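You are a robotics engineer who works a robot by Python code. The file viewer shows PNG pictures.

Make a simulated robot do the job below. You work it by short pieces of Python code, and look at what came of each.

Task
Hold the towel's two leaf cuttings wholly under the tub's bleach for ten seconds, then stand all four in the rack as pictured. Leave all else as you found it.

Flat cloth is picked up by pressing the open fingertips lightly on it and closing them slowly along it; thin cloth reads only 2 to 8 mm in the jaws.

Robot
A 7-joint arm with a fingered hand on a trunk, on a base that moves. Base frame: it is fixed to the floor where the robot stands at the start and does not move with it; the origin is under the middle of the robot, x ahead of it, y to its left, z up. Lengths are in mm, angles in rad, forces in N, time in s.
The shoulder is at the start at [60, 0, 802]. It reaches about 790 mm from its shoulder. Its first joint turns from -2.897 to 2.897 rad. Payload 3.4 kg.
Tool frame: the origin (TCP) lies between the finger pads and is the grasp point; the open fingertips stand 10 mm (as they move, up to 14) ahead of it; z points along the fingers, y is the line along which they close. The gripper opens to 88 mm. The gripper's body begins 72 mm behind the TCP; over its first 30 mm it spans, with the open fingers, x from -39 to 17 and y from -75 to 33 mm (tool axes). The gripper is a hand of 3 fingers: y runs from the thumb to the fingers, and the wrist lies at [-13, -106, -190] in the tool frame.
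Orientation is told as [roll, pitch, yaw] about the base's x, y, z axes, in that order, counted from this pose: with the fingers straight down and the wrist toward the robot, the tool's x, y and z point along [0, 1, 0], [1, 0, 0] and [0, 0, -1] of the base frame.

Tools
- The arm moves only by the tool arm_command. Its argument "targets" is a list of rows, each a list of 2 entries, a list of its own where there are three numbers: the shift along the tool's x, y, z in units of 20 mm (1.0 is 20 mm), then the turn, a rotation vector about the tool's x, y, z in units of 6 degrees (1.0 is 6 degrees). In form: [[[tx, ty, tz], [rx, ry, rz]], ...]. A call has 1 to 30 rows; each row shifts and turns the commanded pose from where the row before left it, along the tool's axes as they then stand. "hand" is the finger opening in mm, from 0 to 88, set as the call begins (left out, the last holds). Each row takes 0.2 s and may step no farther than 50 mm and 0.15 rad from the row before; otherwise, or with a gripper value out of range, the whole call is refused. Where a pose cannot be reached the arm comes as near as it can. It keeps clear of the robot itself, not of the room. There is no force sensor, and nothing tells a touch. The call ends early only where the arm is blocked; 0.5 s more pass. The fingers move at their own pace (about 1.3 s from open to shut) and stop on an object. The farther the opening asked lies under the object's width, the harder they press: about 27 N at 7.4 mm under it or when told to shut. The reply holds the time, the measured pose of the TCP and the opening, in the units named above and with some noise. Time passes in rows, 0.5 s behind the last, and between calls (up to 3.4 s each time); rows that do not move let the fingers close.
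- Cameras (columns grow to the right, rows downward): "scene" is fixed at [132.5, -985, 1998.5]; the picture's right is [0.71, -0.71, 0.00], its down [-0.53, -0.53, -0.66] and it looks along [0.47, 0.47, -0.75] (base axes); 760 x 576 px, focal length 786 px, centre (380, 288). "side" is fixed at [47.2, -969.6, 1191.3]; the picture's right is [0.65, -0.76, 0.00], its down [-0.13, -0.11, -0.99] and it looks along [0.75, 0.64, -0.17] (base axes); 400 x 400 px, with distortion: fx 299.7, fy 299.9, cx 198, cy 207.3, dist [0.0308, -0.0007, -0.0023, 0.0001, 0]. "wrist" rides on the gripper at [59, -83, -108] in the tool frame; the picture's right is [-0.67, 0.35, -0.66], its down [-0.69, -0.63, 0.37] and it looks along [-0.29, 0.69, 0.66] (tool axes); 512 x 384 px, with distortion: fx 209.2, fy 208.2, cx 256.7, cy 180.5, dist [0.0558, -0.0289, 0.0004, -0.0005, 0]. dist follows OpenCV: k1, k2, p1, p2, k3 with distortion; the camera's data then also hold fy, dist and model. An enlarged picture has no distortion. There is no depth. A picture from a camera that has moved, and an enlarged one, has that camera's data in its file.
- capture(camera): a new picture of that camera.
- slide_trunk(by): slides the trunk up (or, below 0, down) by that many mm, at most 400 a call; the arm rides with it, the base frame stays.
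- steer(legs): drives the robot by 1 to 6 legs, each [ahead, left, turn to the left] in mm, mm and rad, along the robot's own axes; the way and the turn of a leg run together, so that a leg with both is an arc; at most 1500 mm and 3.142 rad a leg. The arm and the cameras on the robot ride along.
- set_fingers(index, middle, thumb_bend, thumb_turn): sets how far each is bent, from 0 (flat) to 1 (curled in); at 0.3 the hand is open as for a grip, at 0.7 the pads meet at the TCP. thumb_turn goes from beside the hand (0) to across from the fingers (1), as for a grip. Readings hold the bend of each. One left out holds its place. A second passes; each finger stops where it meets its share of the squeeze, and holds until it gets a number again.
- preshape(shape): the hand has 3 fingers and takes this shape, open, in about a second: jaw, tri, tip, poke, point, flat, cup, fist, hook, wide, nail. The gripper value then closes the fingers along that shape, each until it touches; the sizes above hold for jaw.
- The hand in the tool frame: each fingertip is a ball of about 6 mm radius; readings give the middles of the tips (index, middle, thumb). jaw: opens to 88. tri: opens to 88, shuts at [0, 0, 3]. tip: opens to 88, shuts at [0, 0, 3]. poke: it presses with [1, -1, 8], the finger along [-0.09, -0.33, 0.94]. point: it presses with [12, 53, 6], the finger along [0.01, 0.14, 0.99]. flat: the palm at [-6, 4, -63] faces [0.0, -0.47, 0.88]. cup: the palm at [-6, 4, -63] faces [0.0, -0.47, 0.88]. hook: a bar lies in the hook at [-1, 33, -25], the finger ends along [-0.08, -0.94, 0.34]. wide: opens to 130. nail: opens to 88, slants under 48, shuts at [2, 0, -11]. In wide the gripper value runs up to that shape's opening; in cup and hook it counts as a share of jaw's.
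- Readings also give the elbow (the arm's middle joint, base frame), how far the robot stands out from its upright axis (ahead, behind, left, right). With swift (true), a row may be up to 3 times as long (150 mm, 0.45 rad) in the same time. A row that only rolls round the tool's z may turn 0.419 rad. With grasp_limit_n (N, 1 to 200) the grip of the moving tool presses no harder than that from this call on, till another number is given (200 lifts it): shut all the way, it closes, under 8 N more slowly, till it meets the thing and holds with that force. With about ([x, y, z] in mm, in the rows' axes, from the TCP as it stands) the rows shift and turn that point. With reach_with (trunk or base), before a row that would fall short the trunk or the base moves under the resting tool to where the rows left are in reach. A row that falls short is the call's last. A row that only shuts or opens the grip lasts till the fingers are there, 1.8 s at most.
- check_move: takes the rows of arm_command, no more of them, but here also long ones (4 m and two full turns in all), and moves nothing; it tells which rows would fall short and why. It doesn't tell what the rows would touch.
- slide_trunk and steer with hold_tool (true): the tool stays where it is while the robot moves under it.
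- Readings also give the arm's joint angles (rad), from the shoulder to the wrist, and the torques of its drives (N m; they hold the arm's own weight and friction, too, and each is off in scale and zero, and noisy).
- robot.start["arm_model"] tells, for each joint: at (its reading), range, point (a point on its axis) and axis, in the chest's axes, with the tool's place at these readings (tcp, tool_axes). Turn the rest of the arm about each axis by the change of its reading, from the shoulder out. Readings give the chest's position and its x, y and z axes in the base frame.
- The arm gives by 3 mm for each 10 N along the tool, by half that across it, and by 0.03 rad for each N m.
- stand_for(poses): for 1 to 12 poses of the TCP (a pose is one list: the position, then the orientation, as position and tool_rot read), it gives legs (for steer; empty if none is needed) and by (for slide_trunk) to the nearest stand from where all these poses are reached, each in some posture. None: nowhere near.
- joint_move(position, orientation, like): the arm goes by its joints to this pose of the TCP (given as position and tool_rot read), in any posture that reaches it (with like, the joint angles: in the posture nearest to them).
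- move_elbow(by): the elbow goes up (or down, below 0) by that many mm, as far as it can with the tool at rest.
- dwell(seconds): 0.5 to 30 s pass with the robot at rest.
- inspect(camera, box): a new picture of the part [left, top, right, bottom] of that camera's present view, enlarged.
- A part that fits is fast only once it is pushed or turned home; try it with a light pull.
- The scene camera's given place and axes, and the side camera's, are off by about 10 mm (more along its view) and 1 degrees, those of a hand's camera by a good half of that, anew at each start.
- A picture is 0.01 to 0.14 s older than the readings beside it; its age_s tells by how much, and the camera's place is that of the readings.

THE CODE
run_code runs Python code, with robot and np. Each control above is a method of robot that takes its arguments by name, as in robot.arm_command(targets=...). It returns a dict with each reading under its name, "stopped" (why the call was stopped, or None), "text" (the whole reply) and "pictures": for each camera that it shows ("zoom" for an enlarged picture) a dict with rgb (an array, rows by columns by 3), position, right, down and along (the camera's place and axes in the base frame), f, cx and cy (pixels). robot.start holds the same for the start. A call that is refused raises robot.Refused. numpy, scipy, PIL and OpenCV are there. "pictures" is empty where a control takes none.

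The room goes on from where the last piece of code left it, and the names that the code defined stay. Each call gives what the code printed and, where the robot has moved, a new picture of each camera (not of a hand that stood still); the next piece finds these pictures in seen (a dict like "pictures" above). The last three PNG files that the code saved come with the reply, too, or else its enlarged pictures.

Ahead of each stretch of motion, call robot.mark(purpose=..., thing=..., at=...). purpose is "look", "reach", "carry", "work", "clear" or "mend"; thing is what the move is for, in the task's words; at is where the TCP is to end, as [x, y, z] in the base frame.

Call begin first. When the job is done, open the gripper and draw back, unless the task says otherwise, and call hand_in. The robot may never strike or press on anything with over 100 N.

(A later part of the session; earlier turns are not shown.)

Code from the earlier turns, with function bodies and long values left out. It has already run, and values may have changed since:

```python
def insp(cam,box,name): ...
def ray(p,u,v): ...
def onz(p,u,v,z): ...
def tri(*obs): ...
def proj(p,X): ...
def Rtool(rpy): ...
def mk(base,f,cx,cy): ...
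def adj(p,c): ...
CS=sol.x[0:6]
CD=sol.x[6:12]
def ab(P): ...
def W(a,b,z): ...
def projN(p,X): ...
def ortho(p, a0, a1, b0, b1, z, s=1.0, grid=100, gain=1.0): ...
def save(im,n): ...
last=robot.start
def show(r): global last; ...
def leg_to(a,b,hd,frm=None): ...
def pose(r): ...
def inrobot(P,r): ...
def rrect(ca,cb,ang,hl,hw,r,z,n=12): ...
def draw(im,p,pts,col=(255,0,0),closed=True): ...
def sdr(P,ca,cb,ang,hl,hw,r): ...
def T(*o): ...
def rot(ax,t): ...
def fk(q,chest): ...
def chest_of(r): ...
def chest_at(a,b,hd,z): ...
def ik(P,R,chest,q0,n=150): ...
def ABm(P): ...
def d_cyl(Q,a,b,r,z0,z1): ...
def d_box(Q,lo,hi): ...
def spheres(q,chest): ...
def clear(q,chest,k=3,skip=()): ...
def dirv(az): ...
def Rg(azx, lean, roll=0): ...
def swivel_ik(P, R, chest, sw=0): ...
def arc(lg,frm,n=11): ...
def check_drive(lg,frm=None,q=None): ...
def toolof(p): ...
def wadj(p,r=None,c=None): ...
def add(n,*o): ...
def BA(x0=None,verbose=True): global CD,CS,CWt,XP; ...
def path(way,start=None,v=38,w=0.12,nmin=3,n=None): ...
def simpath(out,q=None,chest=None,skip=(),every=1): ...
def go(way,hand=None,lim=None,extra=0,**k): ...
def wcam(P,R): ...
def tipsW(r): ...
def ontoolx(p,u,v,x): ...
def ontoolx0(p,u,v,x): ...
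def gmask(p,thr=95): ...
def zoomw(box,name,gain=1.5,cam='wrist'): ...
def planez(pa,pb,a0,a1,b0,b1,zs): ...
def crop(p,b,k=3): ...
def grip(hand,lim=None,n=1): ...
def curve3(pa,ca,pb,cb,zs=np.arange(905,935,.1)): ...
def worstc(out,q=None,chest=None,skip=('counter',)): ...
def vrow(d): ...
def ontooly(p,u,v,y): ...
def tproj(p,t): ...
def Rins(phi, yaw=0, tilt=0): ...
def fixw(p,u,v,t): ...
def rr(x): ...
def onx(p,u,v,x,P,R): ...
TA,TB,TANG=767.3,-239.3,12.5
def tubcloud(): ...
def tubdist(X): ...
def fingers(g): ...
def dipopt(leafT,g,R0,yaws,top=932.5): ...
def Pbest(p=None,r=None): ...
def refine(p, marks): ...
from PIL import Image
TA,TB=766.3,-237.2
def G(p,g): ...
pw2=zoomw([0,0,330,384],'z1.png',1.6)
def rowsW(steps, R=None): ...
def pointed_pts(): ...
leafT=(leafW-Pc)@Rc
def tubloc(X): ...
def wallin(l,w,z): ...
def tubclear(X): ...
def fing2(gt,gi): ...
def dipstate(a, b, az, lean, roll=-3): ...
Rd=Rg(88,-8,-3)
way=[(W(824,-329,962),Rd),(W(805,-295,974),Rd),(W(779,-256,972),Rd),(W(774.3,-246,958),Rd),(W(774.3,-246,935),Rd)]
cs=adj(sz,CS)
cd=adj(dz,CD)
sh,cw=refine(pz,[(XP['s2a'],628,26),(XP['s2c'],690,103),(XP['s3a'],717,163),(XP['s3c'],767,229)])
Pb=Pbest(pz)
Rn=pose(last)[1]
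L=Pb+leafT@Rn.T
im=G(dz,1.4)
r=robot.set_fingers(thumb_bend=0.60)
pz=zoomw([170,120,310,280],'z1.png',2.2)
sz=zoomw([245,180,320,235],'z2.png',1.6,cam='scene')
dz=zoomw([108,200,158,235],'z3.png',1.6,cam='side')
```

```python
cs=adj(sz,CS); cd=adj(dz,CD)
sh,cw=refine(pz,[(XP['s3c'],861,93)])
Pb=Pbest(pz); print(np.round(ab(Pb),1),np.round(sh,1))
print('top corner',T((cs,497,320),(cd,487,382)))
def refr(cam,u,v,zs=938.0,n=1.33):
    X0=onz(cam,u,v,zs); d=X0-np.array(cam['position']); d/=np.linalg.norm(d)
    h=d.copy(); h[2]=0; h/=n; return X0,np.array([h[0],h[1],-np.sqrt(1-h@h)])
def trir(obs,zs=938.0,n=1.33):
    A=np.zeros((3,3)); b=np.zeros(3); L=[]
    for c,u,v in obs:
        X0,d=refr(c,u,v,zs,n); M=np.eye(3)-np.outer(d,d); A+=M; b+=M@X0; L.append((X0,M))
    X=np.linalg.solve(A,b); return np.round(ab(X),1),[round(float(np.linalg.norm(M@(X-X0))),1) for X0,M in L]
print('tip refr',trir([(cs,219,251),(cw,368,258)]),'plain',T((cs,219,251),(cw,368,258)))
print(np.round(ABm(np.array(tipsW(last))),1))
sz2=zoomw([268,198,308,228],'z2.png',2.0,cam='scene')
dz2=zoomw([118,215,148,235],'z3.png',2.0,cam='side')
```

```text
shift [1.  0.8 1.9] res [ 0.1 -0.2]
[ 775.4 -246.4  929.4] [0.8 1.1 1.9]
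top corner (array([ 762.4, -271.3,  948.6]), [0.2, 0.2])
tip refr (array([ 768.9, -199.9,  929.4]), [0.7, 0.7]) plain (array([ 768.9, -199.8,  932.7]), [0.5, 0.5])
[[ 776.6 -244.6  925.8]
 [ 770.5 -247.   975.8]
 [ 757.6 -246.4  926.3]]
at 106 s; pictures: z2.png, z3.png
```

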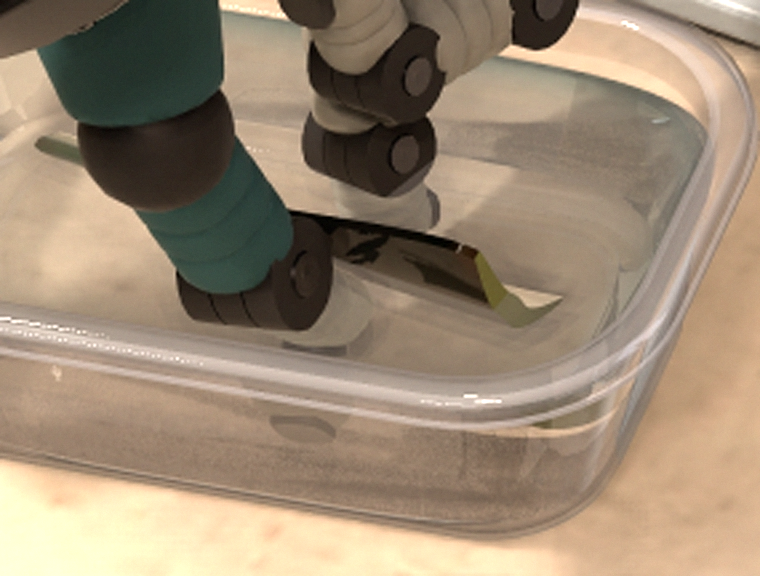

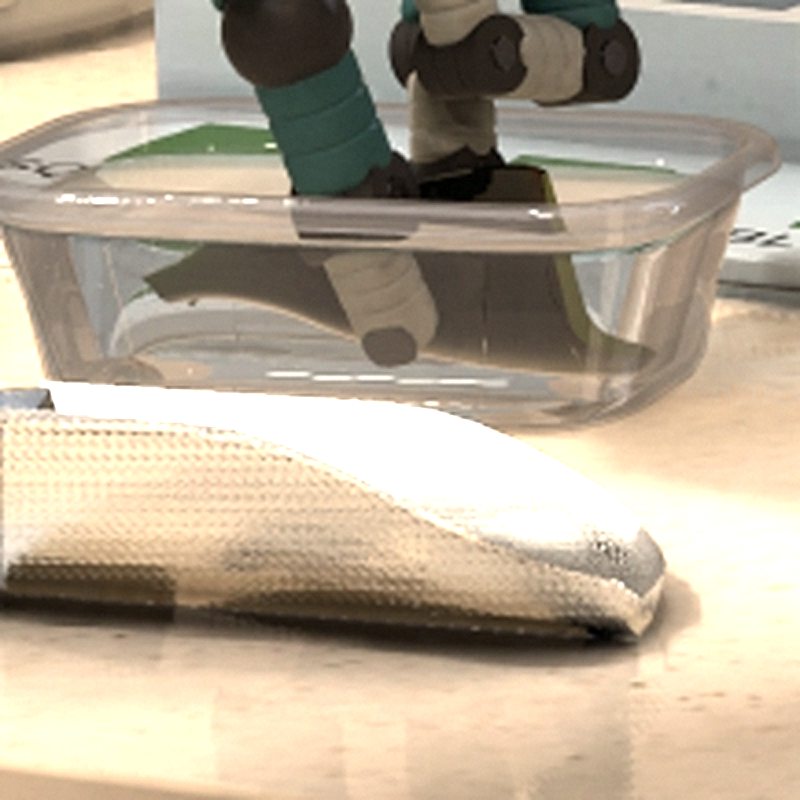

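```python
cs2=adj(sz2,CS)
tc=W(762.4,-271.3,948.6)
X0,d=refr(cs2,562,297)
for t in (10,14,18,20,22,24,26):
    X=X0+d*t; print(t,np.round(ab(X),1),round(np.linalg.norm(X-tc),1))
print('keel at base')
X0,d=refr(cs2,522,325)
for t in (4,8,12): print(np.round(ab(X0+d*t),1))
print('waterline on base', [np.round(ab(onz(cs2,497,303,z)),1) for z in (935,938,940)])
print('top edge', [np.round(ab(onz(cs2,400,230,z)),1) for z in (944,946,948)])
X0,d=refr(cs2,400,213)
for t in (10,14,18): print('index',np.round(ab(X0+d*t),1))
X0,d=refr(cs2,335,318)
for t in (10,14,18): print('thumb',np.round(ab(X0+d*t),1))
pz3=zoomw([215,170,285,245],'z1.png',2.6)
```

```text
10 [ 773.8 -274.8  929.7] 22.4
14 [ 775.6 -273.5  926.4] 25.9
18 [ 777.4 -272.1  923. ] 29.6
20 [ 778.3 -271.5  921.4] 31.5
22 [ 779.2 -270.8  919.7] 33.4
24 [ 780.1 -270.2  918. ] 35.3
26 [ 780.9 -269.5  916.4] 37.2
keel at base
[ 764.5 -275.   934.7]
[ 766.3 -273.7  931.3]
[ 768.  -272.4  928. ]
waterline on base [array([ 767.3, -269.5,  935. ]), array([ 764.7, -271.5,  938. ]), array([ 762.9, -272.8,  940. ])]
top edge [array([ 765.2, -257.5,  944. ]), array([ 763.5, -258.9,  946. ]), array([ 761.7, -260.2,  948. ])]
index [ 777.6 -248.4  929.7]
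index [ 779.4 -247.   926.4]
index [ 781.2 -245.7  923.1]
thumb [ 757.5 -251.5  929.7]
thumb [ 759.3 -250.2  926.4]
thumb [ 761.  -248.8  923. ]
at 106 s; pictures: z1.png
```

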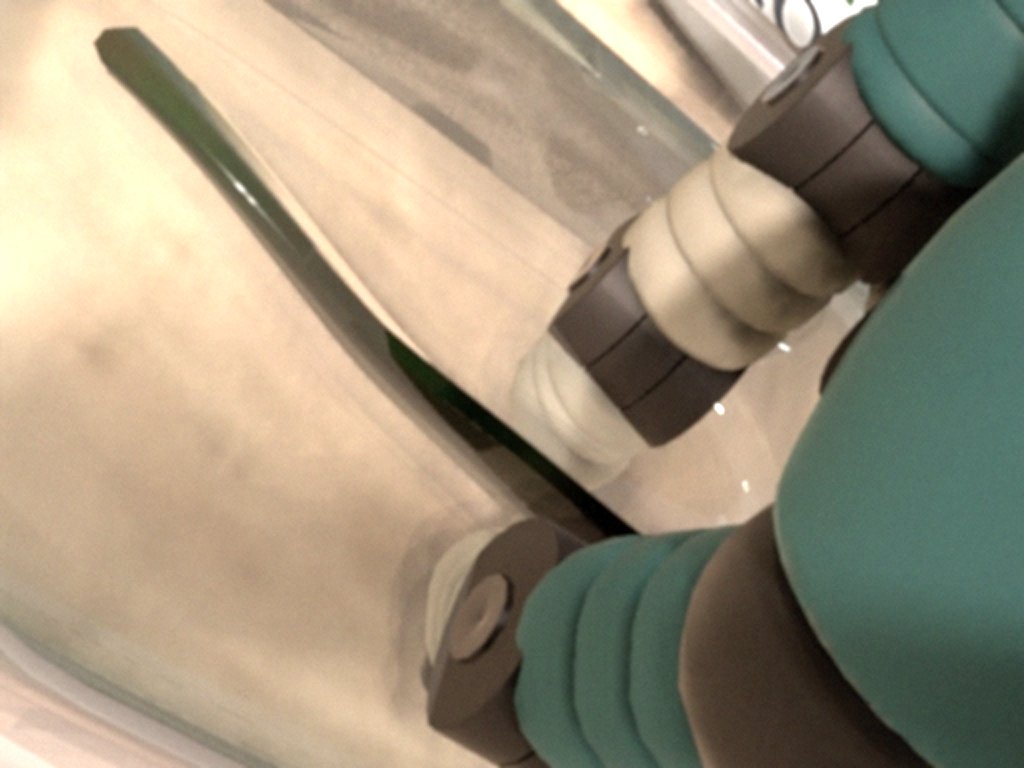

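```python
r=robot.arm_command(targets=rowsW([(-1,0,4),(-2.5,0,3.5),(-2.5,0,2.5),(0,0,0),(0,0,0)])); show(r); print(r['fingertips'],r['bend'])
pz=zoomw([170,120,310,280],'z1.png',2.2)
sz=zoomw([255,188,315,232],'z2.png',1.8,cam='scene')
dz=zoomw([115,210,150,235],'z3.png',1.8,cam='side')
```

```text
{'t': 107.4, 'stopped': None, 'position': [807.9, -0.4, 939.0], 'tool_rot': [-0.14, -0.053, 0.278], 'finger_gap': 3.7, 'joint angles': [0.281, 0.073, 0.251, 2.325, -1.264, 0.138, 1.176], 'robot x, y, heading': [361.7, -117.4, 0.318], 'stands out': [495.0, 280.0, 269.0, 273.0], 'trunk travel left (down, up)': [-544.0, 46.0]} ab [ 769.5 -246.   939. ] elbow [ 419.8 -228.8 1328.2]
[[2.5, 0.7, 3.2], [-7.0, -2.7, -46.2], [0.4, -18.1, 1.9]] [0.7, 0.98, 0.6, 1.0]
at 107 s; pictures: scene, wrist, side, z1.png, z2.png, z3.png
```

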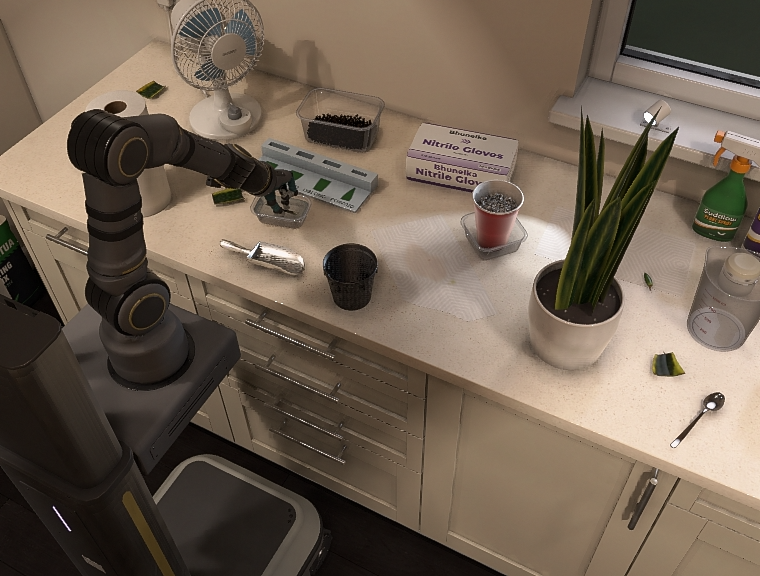

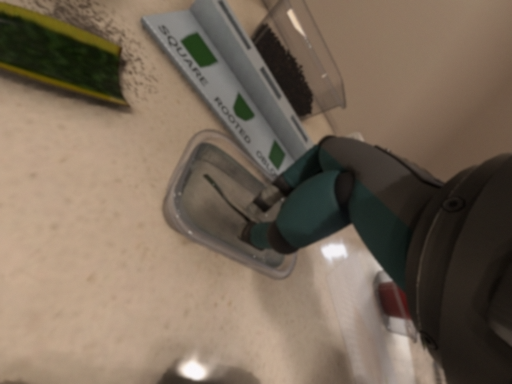

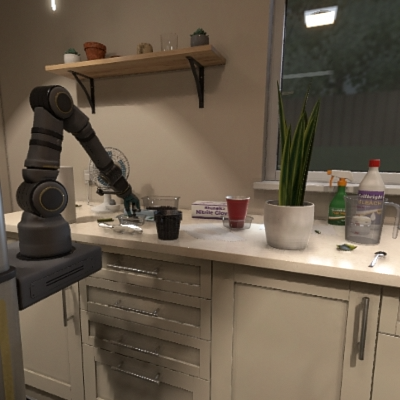

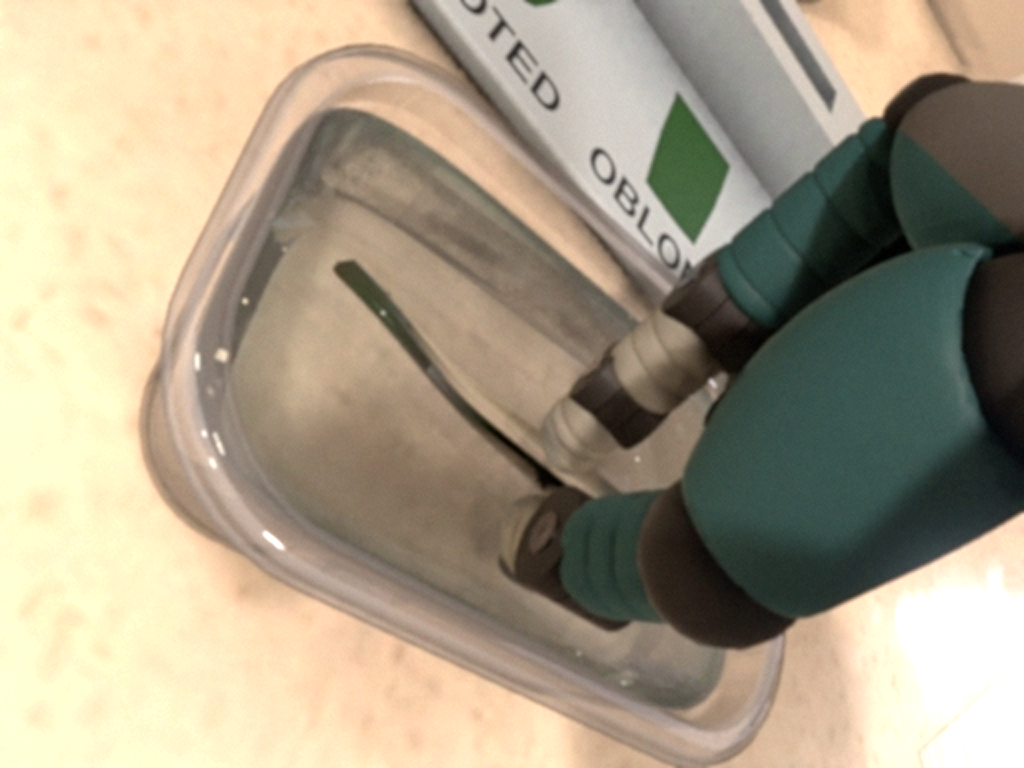

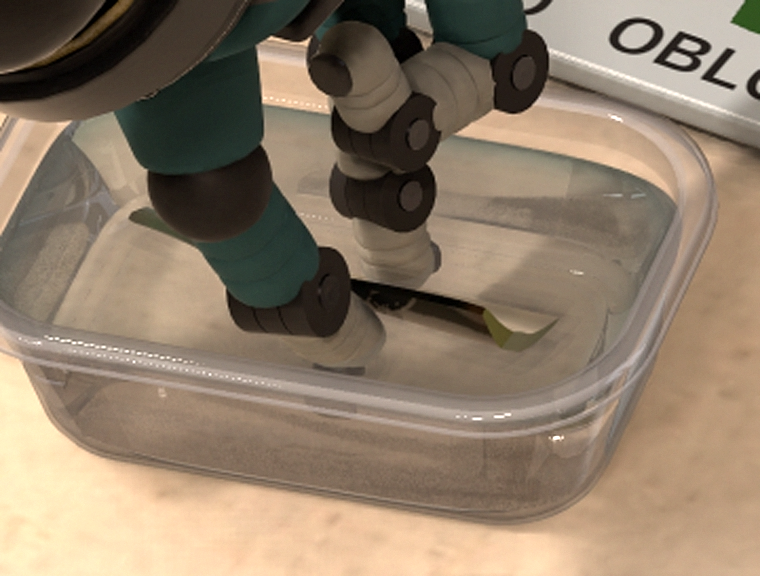

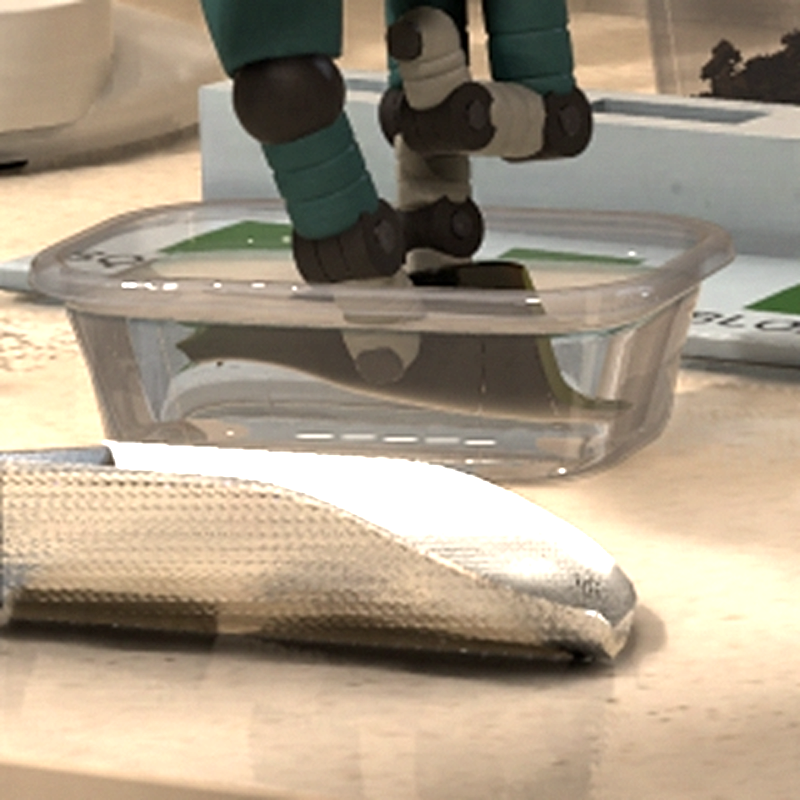

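```python
cs=adj(sz,CS); cd=adj(dz,CD); cw=wadj(pz)
sh,cw=refine(pz,[(XP['s3c'],837,101)])
Pb=Pbest(pz); print(np.round(ab(Pb),1),np.round(sh,1))
tcr=T((cs,483,306),(cd,523,265)); print('top corner',tcr)
tc=W(*tcr[0])
X0,d=refr(cs,559,318)
for t in (14,18,20,22,24,26):
    X=X0+d*t; print(t,np.round(ab(X),1),round(np.linalg.norm(X-tc),1))
print('tip refr',trir([(cs,131,215),(cw,342,265)]),'plain',T((cs,131,215),(cw,342,265)))
print(np.round(ABm(np.array(tipsW(last))),1))
print(last['t'],sz.get('age_s'))
```

```text
shift [1.  1.4 1.1] res [ 0.  -0.2]
[ 770.5 -246.1  938.8] [0.6 1.6 1.1]
top corner (array([ 760.1, -270.3,  948. ]), [0.0, 0.0])
14 [ 778.4 -271.2  926.4] 28.3
18 [ 780.1 -269.9  923. ] 32.0
20 [ 781.  -269.2  921.4] 33.9
22 [ 781.9 -268.5  919.7] 35.8
24 [ 782.8 -267.9  918.1] 37.7
26 [ 783.7 -267.2  916.4] 39.6
tip refr (array([ 766.8, -198.6,  930.4]), [1.2, 1.2]) plain (array([ 766.7, -198.4,  933.4]), [1.0, 1.0])
[[ 770.5 -244.   935.5]
 [ 764.3 -246.3  985.5]
 [ 751.6 -245.3  936.1]]
107.4 0.016
at 107 s; pictures: none, as the robot has not moved
```

```python
r=robot.arm_command(targets=rowsW([(-2,0,5),(-1,0,5),(0,0,3),(0,0,0),(0,0,0)])); show(r); print(r['fingertips'],r['bend'])
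pz=zoomw([170,120,310,280],'z1.png',2.2)
sz=zoomw([255,188,315,232],'z2.png',1.8,cam='scene')
dz=zoomw([115,210,150,235],'z3.png',1.8,cam='side')
```

```text
{'t': 108.8, 'stopped': None, 'position': [805.9, -1.9, 951.5], 'tool_rot': [-0.136, -0.052, 0.275], 'finger_gap': 3.0, 'joint angles': [0.328, 0.026, 0.295, 2.325, -0.937, 0.152, 0.852], 'robot x, y, heading': [361.7, -117.4, 0.318], 'stands out': [492.0, 280.0, 269.0, 273.0], 'trunk travel left (down, up)': [-544.0, 46.0]} ab [ 767.2 -246.8  951.5] elbow [ 409.7 -224.1 1332.7]
[[2.5, 0.7, 3.2], [-7.0, -2.7, -46.2], [0.4, -18.1, 1.9]] [0.7, 0.98, 0.6, 1.0]
at 109 s; pictures: scene, wrist, side, z1.png, z2.png, z3.png
```

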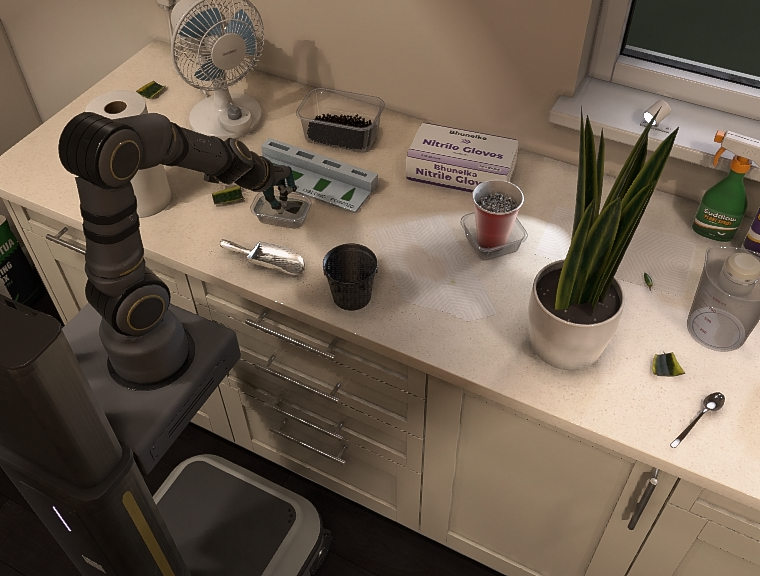

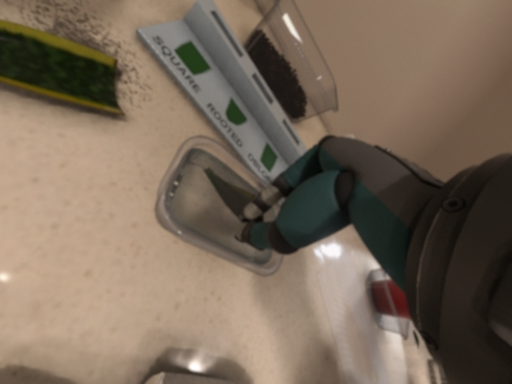

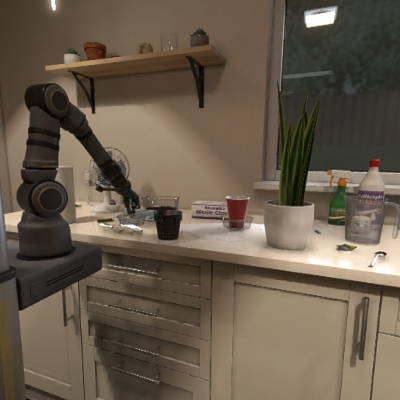

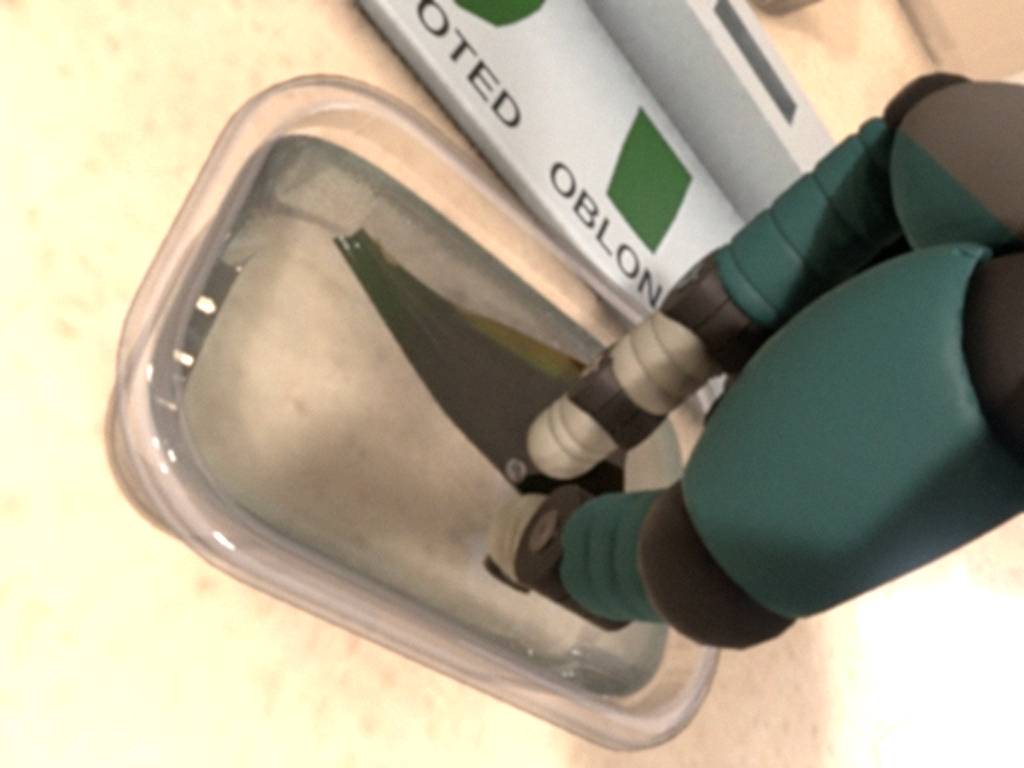

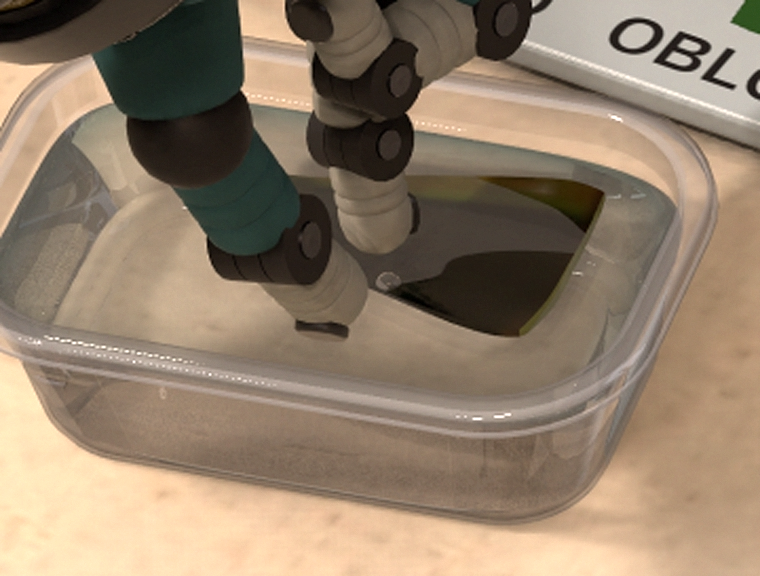

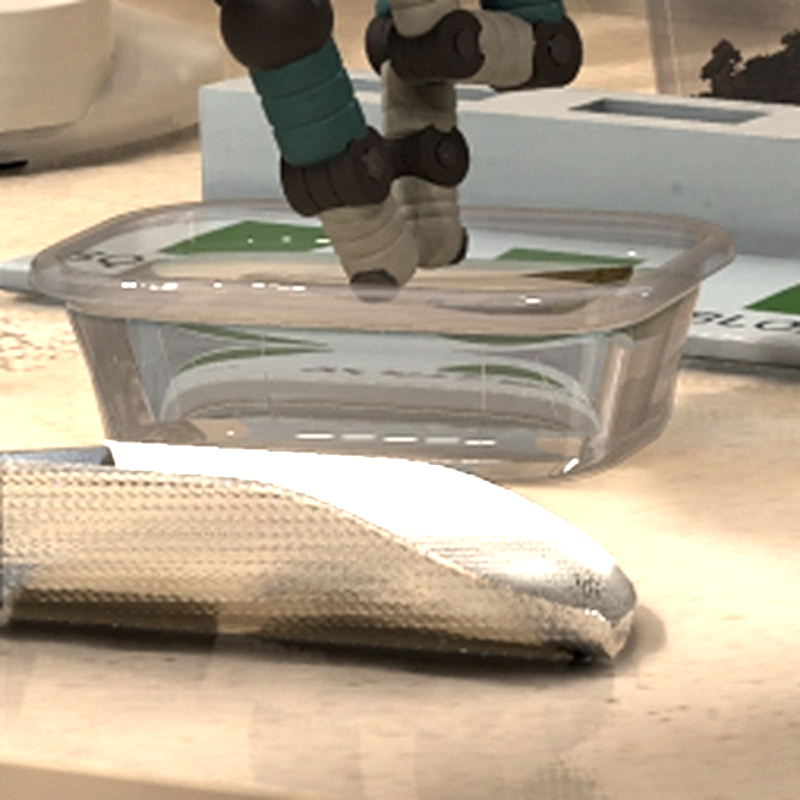

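```python
cs=adj(sz,CS); cd=adj(dz,CD)
sh,cw=refine(pz,[(XP['s3c'],797,112),(XP['s3a'],716,11)])
Pb=Pbest(pz); print(np.round(ab(Pb),1),np.round(sh,1))
print('far corner',T((cs,604,189),(cd,634,268)))
for z in (939,941,943): print('near corner',np.round(ab(onz(cs,519,336,z)),1))
for z in (936,938): print('tip',np.round(ab(onz(cw,349,234,z)),1))
print('far edge',[np.round(ab(onz(cs,u,v,938)),1) for u,v in [(485,177),(410,175),(310,176)]])
print('far edge w',[np.round(ab(onz(cw,u,v,938)),1) for u,v in [(535,337),(460,308),(400,265)]])
print('near edge',[np.round(ab(onz(cs,u,v,938)),1) for u,v in [(385,294),(450,320)]])
print('near edge w',[np.round(ab(onz(cw,u,v,938)),1) for u,v in [(517,487),(450,415),(400,340)]])
o=ortho(cs,730,810,-300,-180,938,8.0,10,1.8); save(o,'a1.png')
o=ortho(cw,730,810,-300,-180,938,8.0,10,2.2); save(o,'a2.png')
```

```text
shift [ 0.8  0.4 -0.1] res [ 0.4 -1.  -0.4  1. ]
[ 767.5 -246.6  952. ] [ 0.6  0.6 -0.1]
far corner (array([ 799.2, -267.7,  940.2]), [0.1, 0.1])
near corner [ 764.8 -273.1  939. ]
near corner [ 763.  -274.4  941. ]
near corner [ 761.3 -275.7  943. ]
tip [ 778.3 -200.9  936. ]
tip [ 776.4 -200.3  938. ]
far edge [array([ 794.9, -247.7,  938. ]), array([ 789.8, -236.8,  938. ]), array([ 782.3, -222.6,  938. ])]
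far edge w [array([ 792.3, -238.5,  938. ]), array([ 783.4, -222.8,  938. ]), array([ 779.9, -209.9,  938. ])]
near edge [array([ 764.3, -248.3,  938. ]), array([ 763.8, -260.7,  938. ])]
near edge w [array([ 765.7, -248.3,  938. ]), array([ 766.1, -230.9,  938. ]), array([ 769.3, -216.8,  938. ])]
at 109 s; pictures: a1.png, a2.png
```

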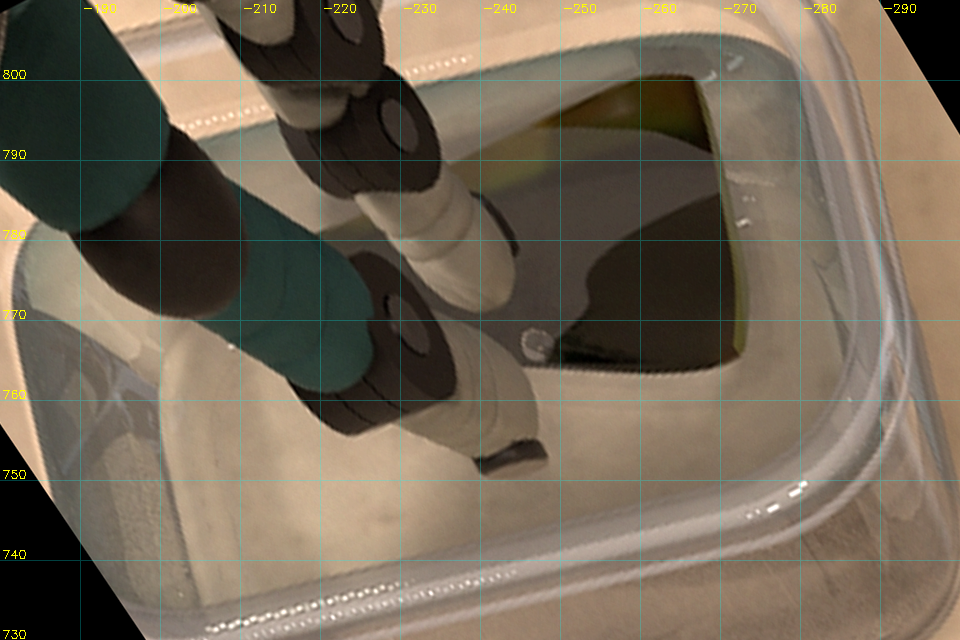

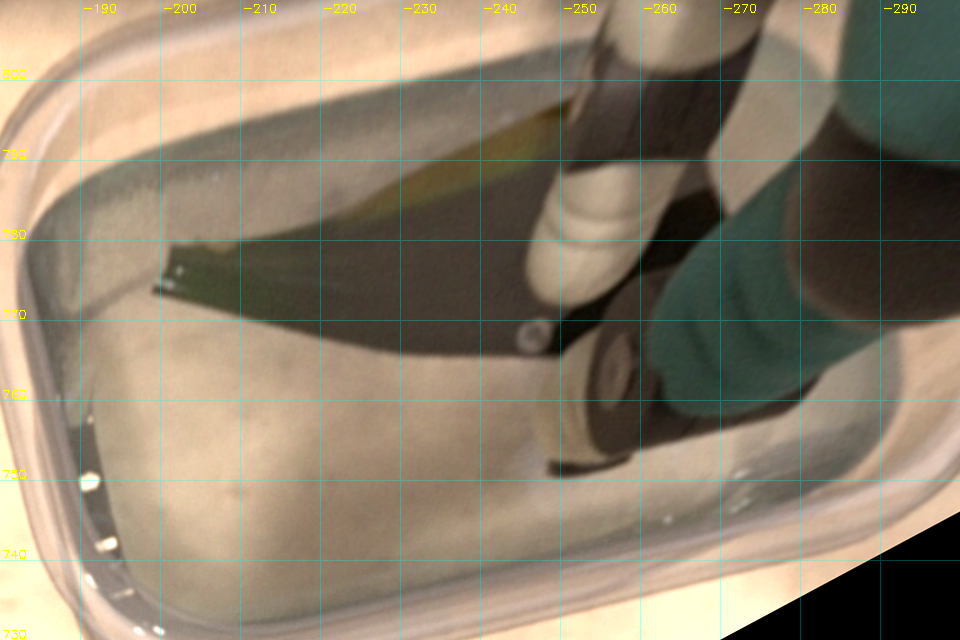

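```python
g=zoomw([290,180,375,245],'z3.png',1.4,cam='scene'); cg=adj(g,CS)
c2=wadj(pw2)
bl=T((cg,446,384),(c2,505,481)); br=T((cg,543,287),(c2,545,428)); print(bl,br,np.linalg.norm(bl[0]-br[0]))
s1=zoomw([338,168,378,198],'z1.png',1.6,cam='scene')
s2=zoomw([280,196,316,223],'z2.png',2.0,cam='scene')
```

```text
(array([ 804.8, -349.9,  913. ]), [0.5, 0.5]) (array([ 837.2, -357. ,  918.9]), [0.1, 0.1]) 33.659103824791
at 109 s; pictures: z3.png, z1.png, z2.png
```

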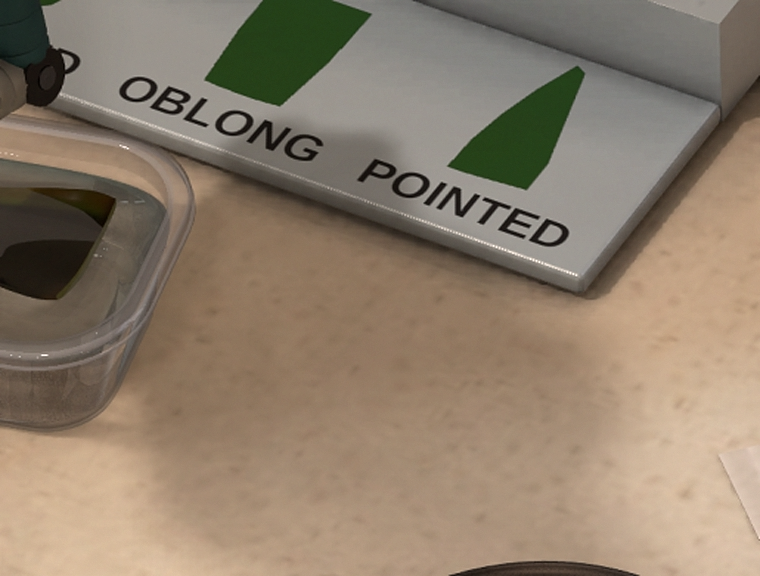

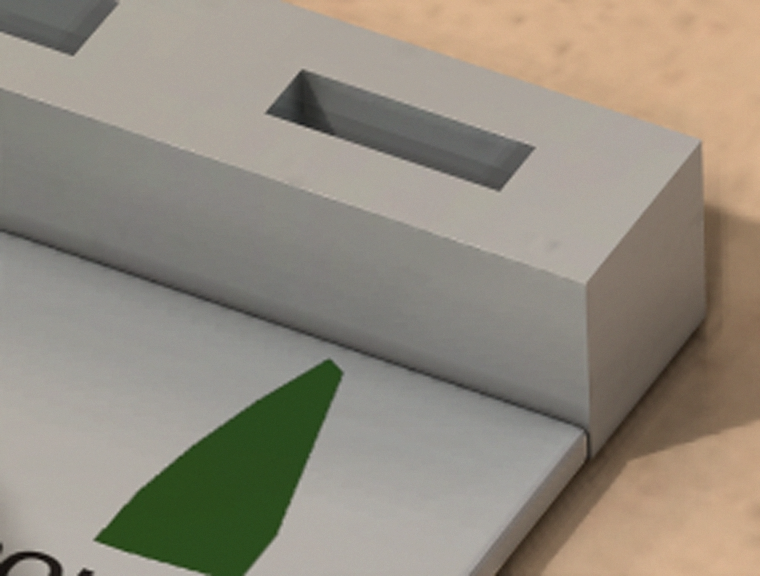

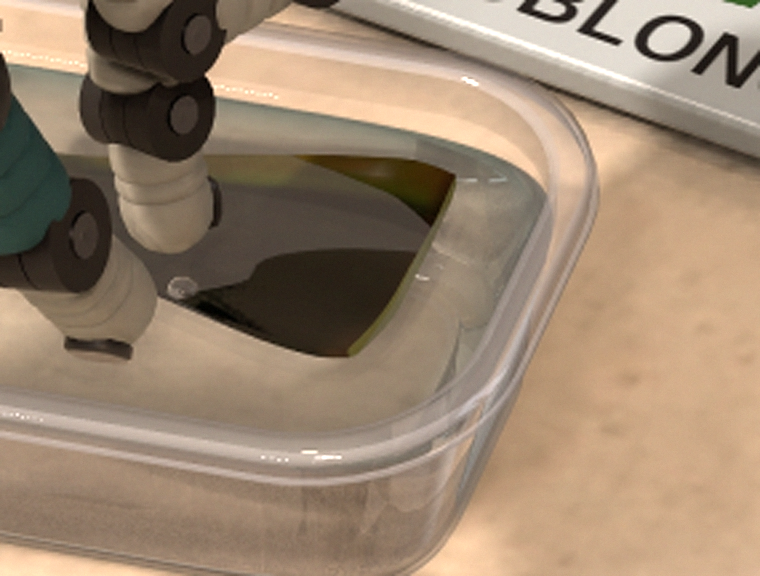

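```python
c1=adj(s1,CS)
Q=[ab(onz(c1,u,v,942.9)) for u,v in [(265,113),(302,69),(537,146),(501,191)]]
print(np.round(Q,1),np.linalg.norm(Q[0]-Q[3]),np.linalg.norm(Q[1]-Q[2]),np.linalg.norm(Q[0]-Q[1]))
c3=adj(s2,CS)
for z1,z2 in ((940.2,940),(941.5,939),(940.2,939)):
    a_=ab(onz(c3,456,176,z1)); b_=ab(onz(c3,350,356,z2)); print(np.round(a_,1),np.round(b_,1),np.linalg.norm(a_-b_))
g2=zoomw([255,155,375,215],'z3.png',1.4,cam='scene'); cg2=adj(g2,CS)
o=ortho(cg,850,920,-360,-235,918.9,8.0,10,1.5); save(o,'a1.png')
```

```text
[[ 922.6 -309.7  942.9]
 [ 932.6 -309.7  942.9]
 [ 933.  -344.6  942.9]
 [ 923.  -344.7  942.9]] 34.97122725465085 34.88408232997094 9.99286276747895
[ 798.4 -268.3  940.2] [ 764.1 -273.9  940. ] 34.721996342502315
[ 797.2 -269.1  941.5] [ 765.  -273.3  939. ] 32.5571368174899
[ 798.4 -268.3  940.2] [ 765.  -273.3  939. ] 33.773237337601536
at 109 s; pictures: z3.png, a1.png
```

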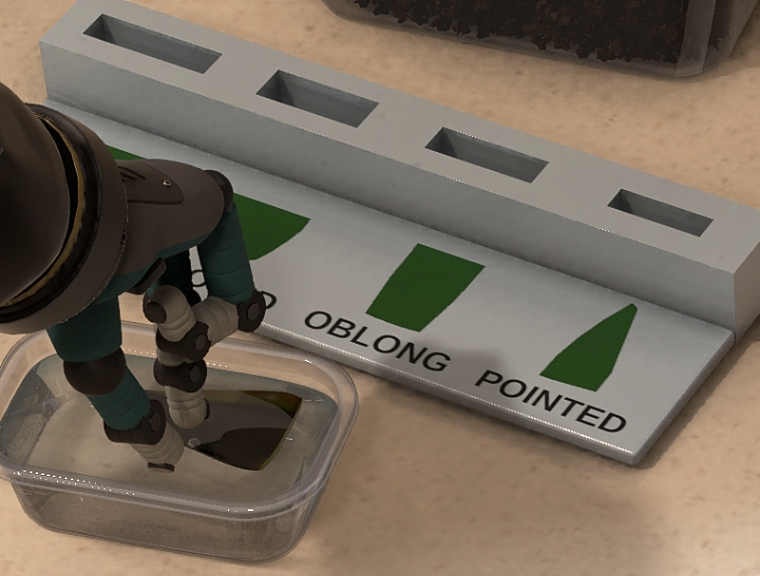

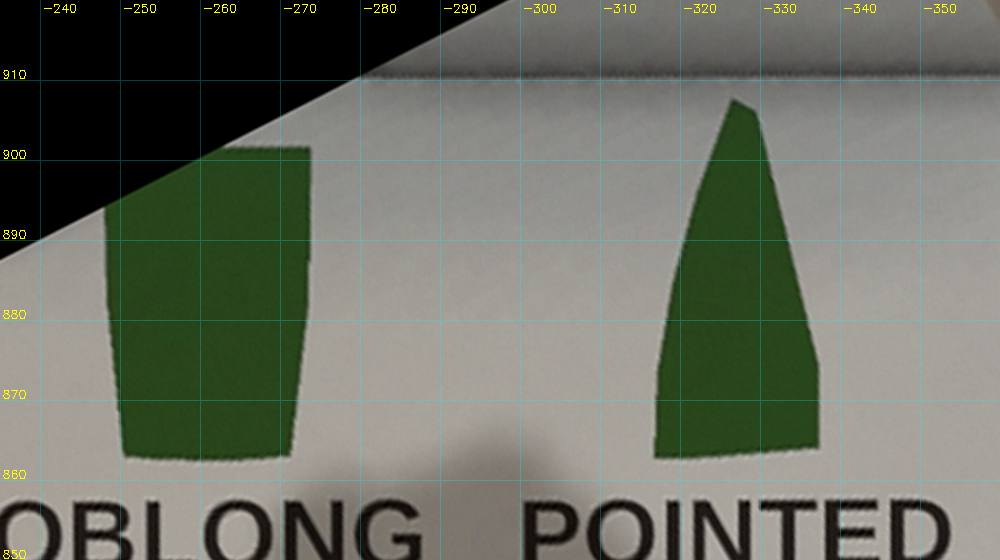

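```python
Rh=Rg(92,-8,-3)
robot.mark(purpose='work',thing='hold the pointed leaf cutting under the bleach',at=list(W(776,-246,927.3)))
st=(W(767.5,-246.6,952),pose(last)[1])
rows1,o1=path([(W(779.8,-246,948),Rh)],start=st,n=3)
rows2,o2=path([(W(779.8,-246,939),Rh),(W(776,-246,927.3),Rh)],start=(W(779.8,-246,948),Rh),n=7)
r=robot.arm_command(targets=rows1+rows2,hand=0,grasp_limit_n=4); show(r); print(r['fingertips'],r['bend'])
t_under=r['t']
pz=zoomw([170,120,310,280],'z1.png',2.2)
sz=zoomw([255,188,315,232],'z2.png',1.8,cam='scene')
dz=zoomw([115,210,150,235],'z3.png',1.8,cam='side')
```

```text
{'t': 111.4, 'stopped': None, 'position': [812.7, 1.4, 926.4], 'tool_rot': [-0.143, -0.051, 0.34], 'finger_gap': 0.0, 'joint angles': [0.129, 0.12, 0.08, 2.314, -1.573, 0.077, 1.424], 'robot x, y, heading': [361.7, -117.4, 0.318], 'stands out': [500.0, 280.0, 269.0, 273.0], 'trunk travel left (down, up)': [-544.0, 46.0]} ab [ 774.7 -245.8  926.4] elbow [ 430.8 -225.2 1325.6]
[[1.4, -1.9, 1.9], [-7.0, -2.7, -46.2], [-0.7, -9.3, 3.0]] [0.72, 0.98, 0.7, 1.0]
at 113 s; pictures: scene, wrist, side, z1.png, z2.png, z3.png
```

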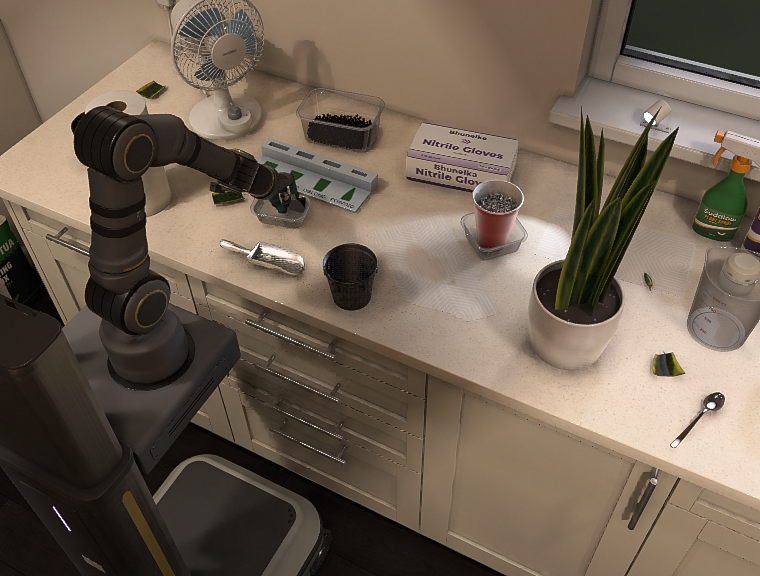

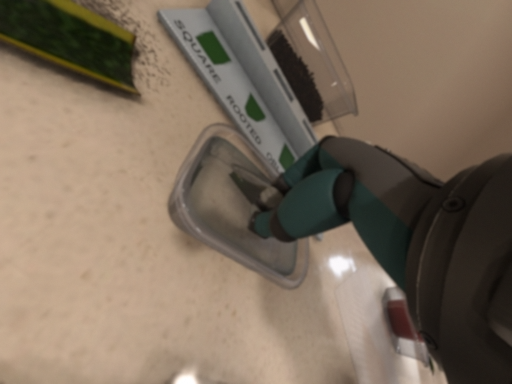

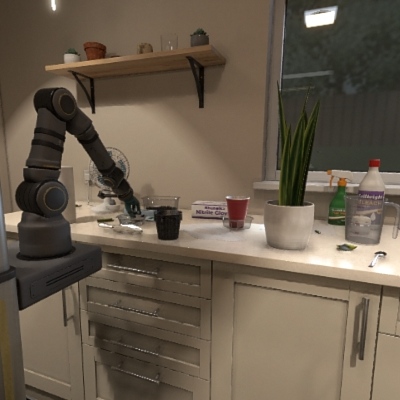

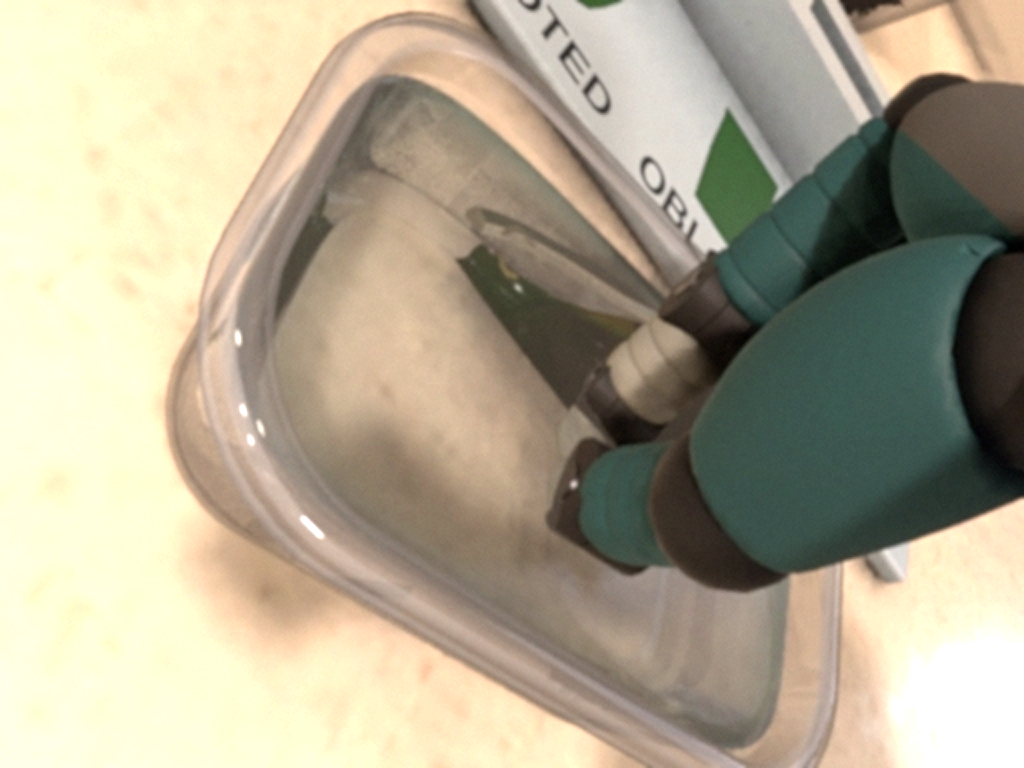

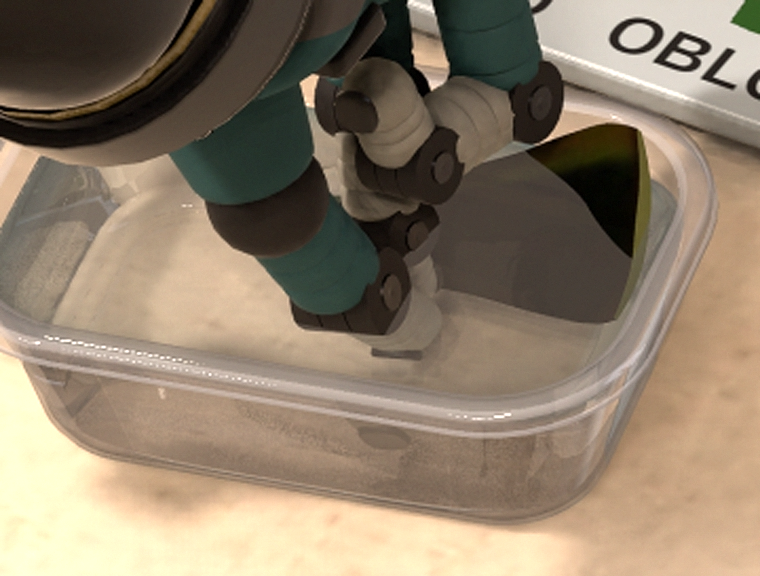

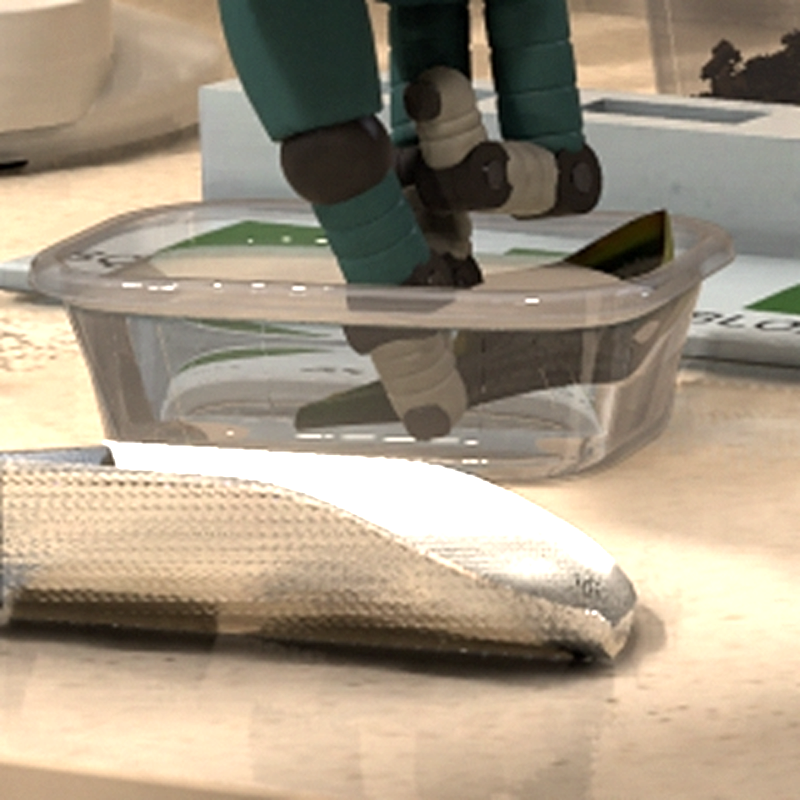

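```python
robot.mark(purpose='mend',thing='pointed leaf cutting slipped from under the fingertips',at=list(W(779,-248,951)))
r=robot.arm_command(targets=rowsW([(0,0,7),(0,0,7),(1,-1,7),(3,-1,4),(0,0,0)])); show(r); print(r['fingertips'],r['bend'])
pz=zoomw([170,120,310,280],'z1.png',2.2)
sz=zoomw([255,188,315,232],'z2.png',1.8,cam='scene')
dz=zoomw([115,210,150,235],'z3.png',1.8,cam='side')
```

```text
{'t': 114.5, 'stopped': None, 'position': [817.5, 1.0, 953.1], 'tool_rot': [-0.145, -0.055, 0.339], 'finger_gap': 0.0, 'joint angles': [0.351, 0.065, 0.3, 2.281, -0.761, 0.12, 0.604], 'robot x, y, heading': [361.7, -117.4, 0.318], 'stands out': [504.0, 280.0, 269.0, 273.0], 'trunk travel left (down, up)': [-544.0, 46.0]} ab [ 779.1 -247.6  953.1] elbow [ 415.1 -231.9 1329. ]
[[1.3, -0.6, 1.7], [-6.4, -3.2, -43.3], [-0.7, -9.3, 3.0]] [0.71, 0.96, 0.7, 1.0]
at 115 s; pictures: scene, wrist, side, z1.png, z2.png, z3.png
```

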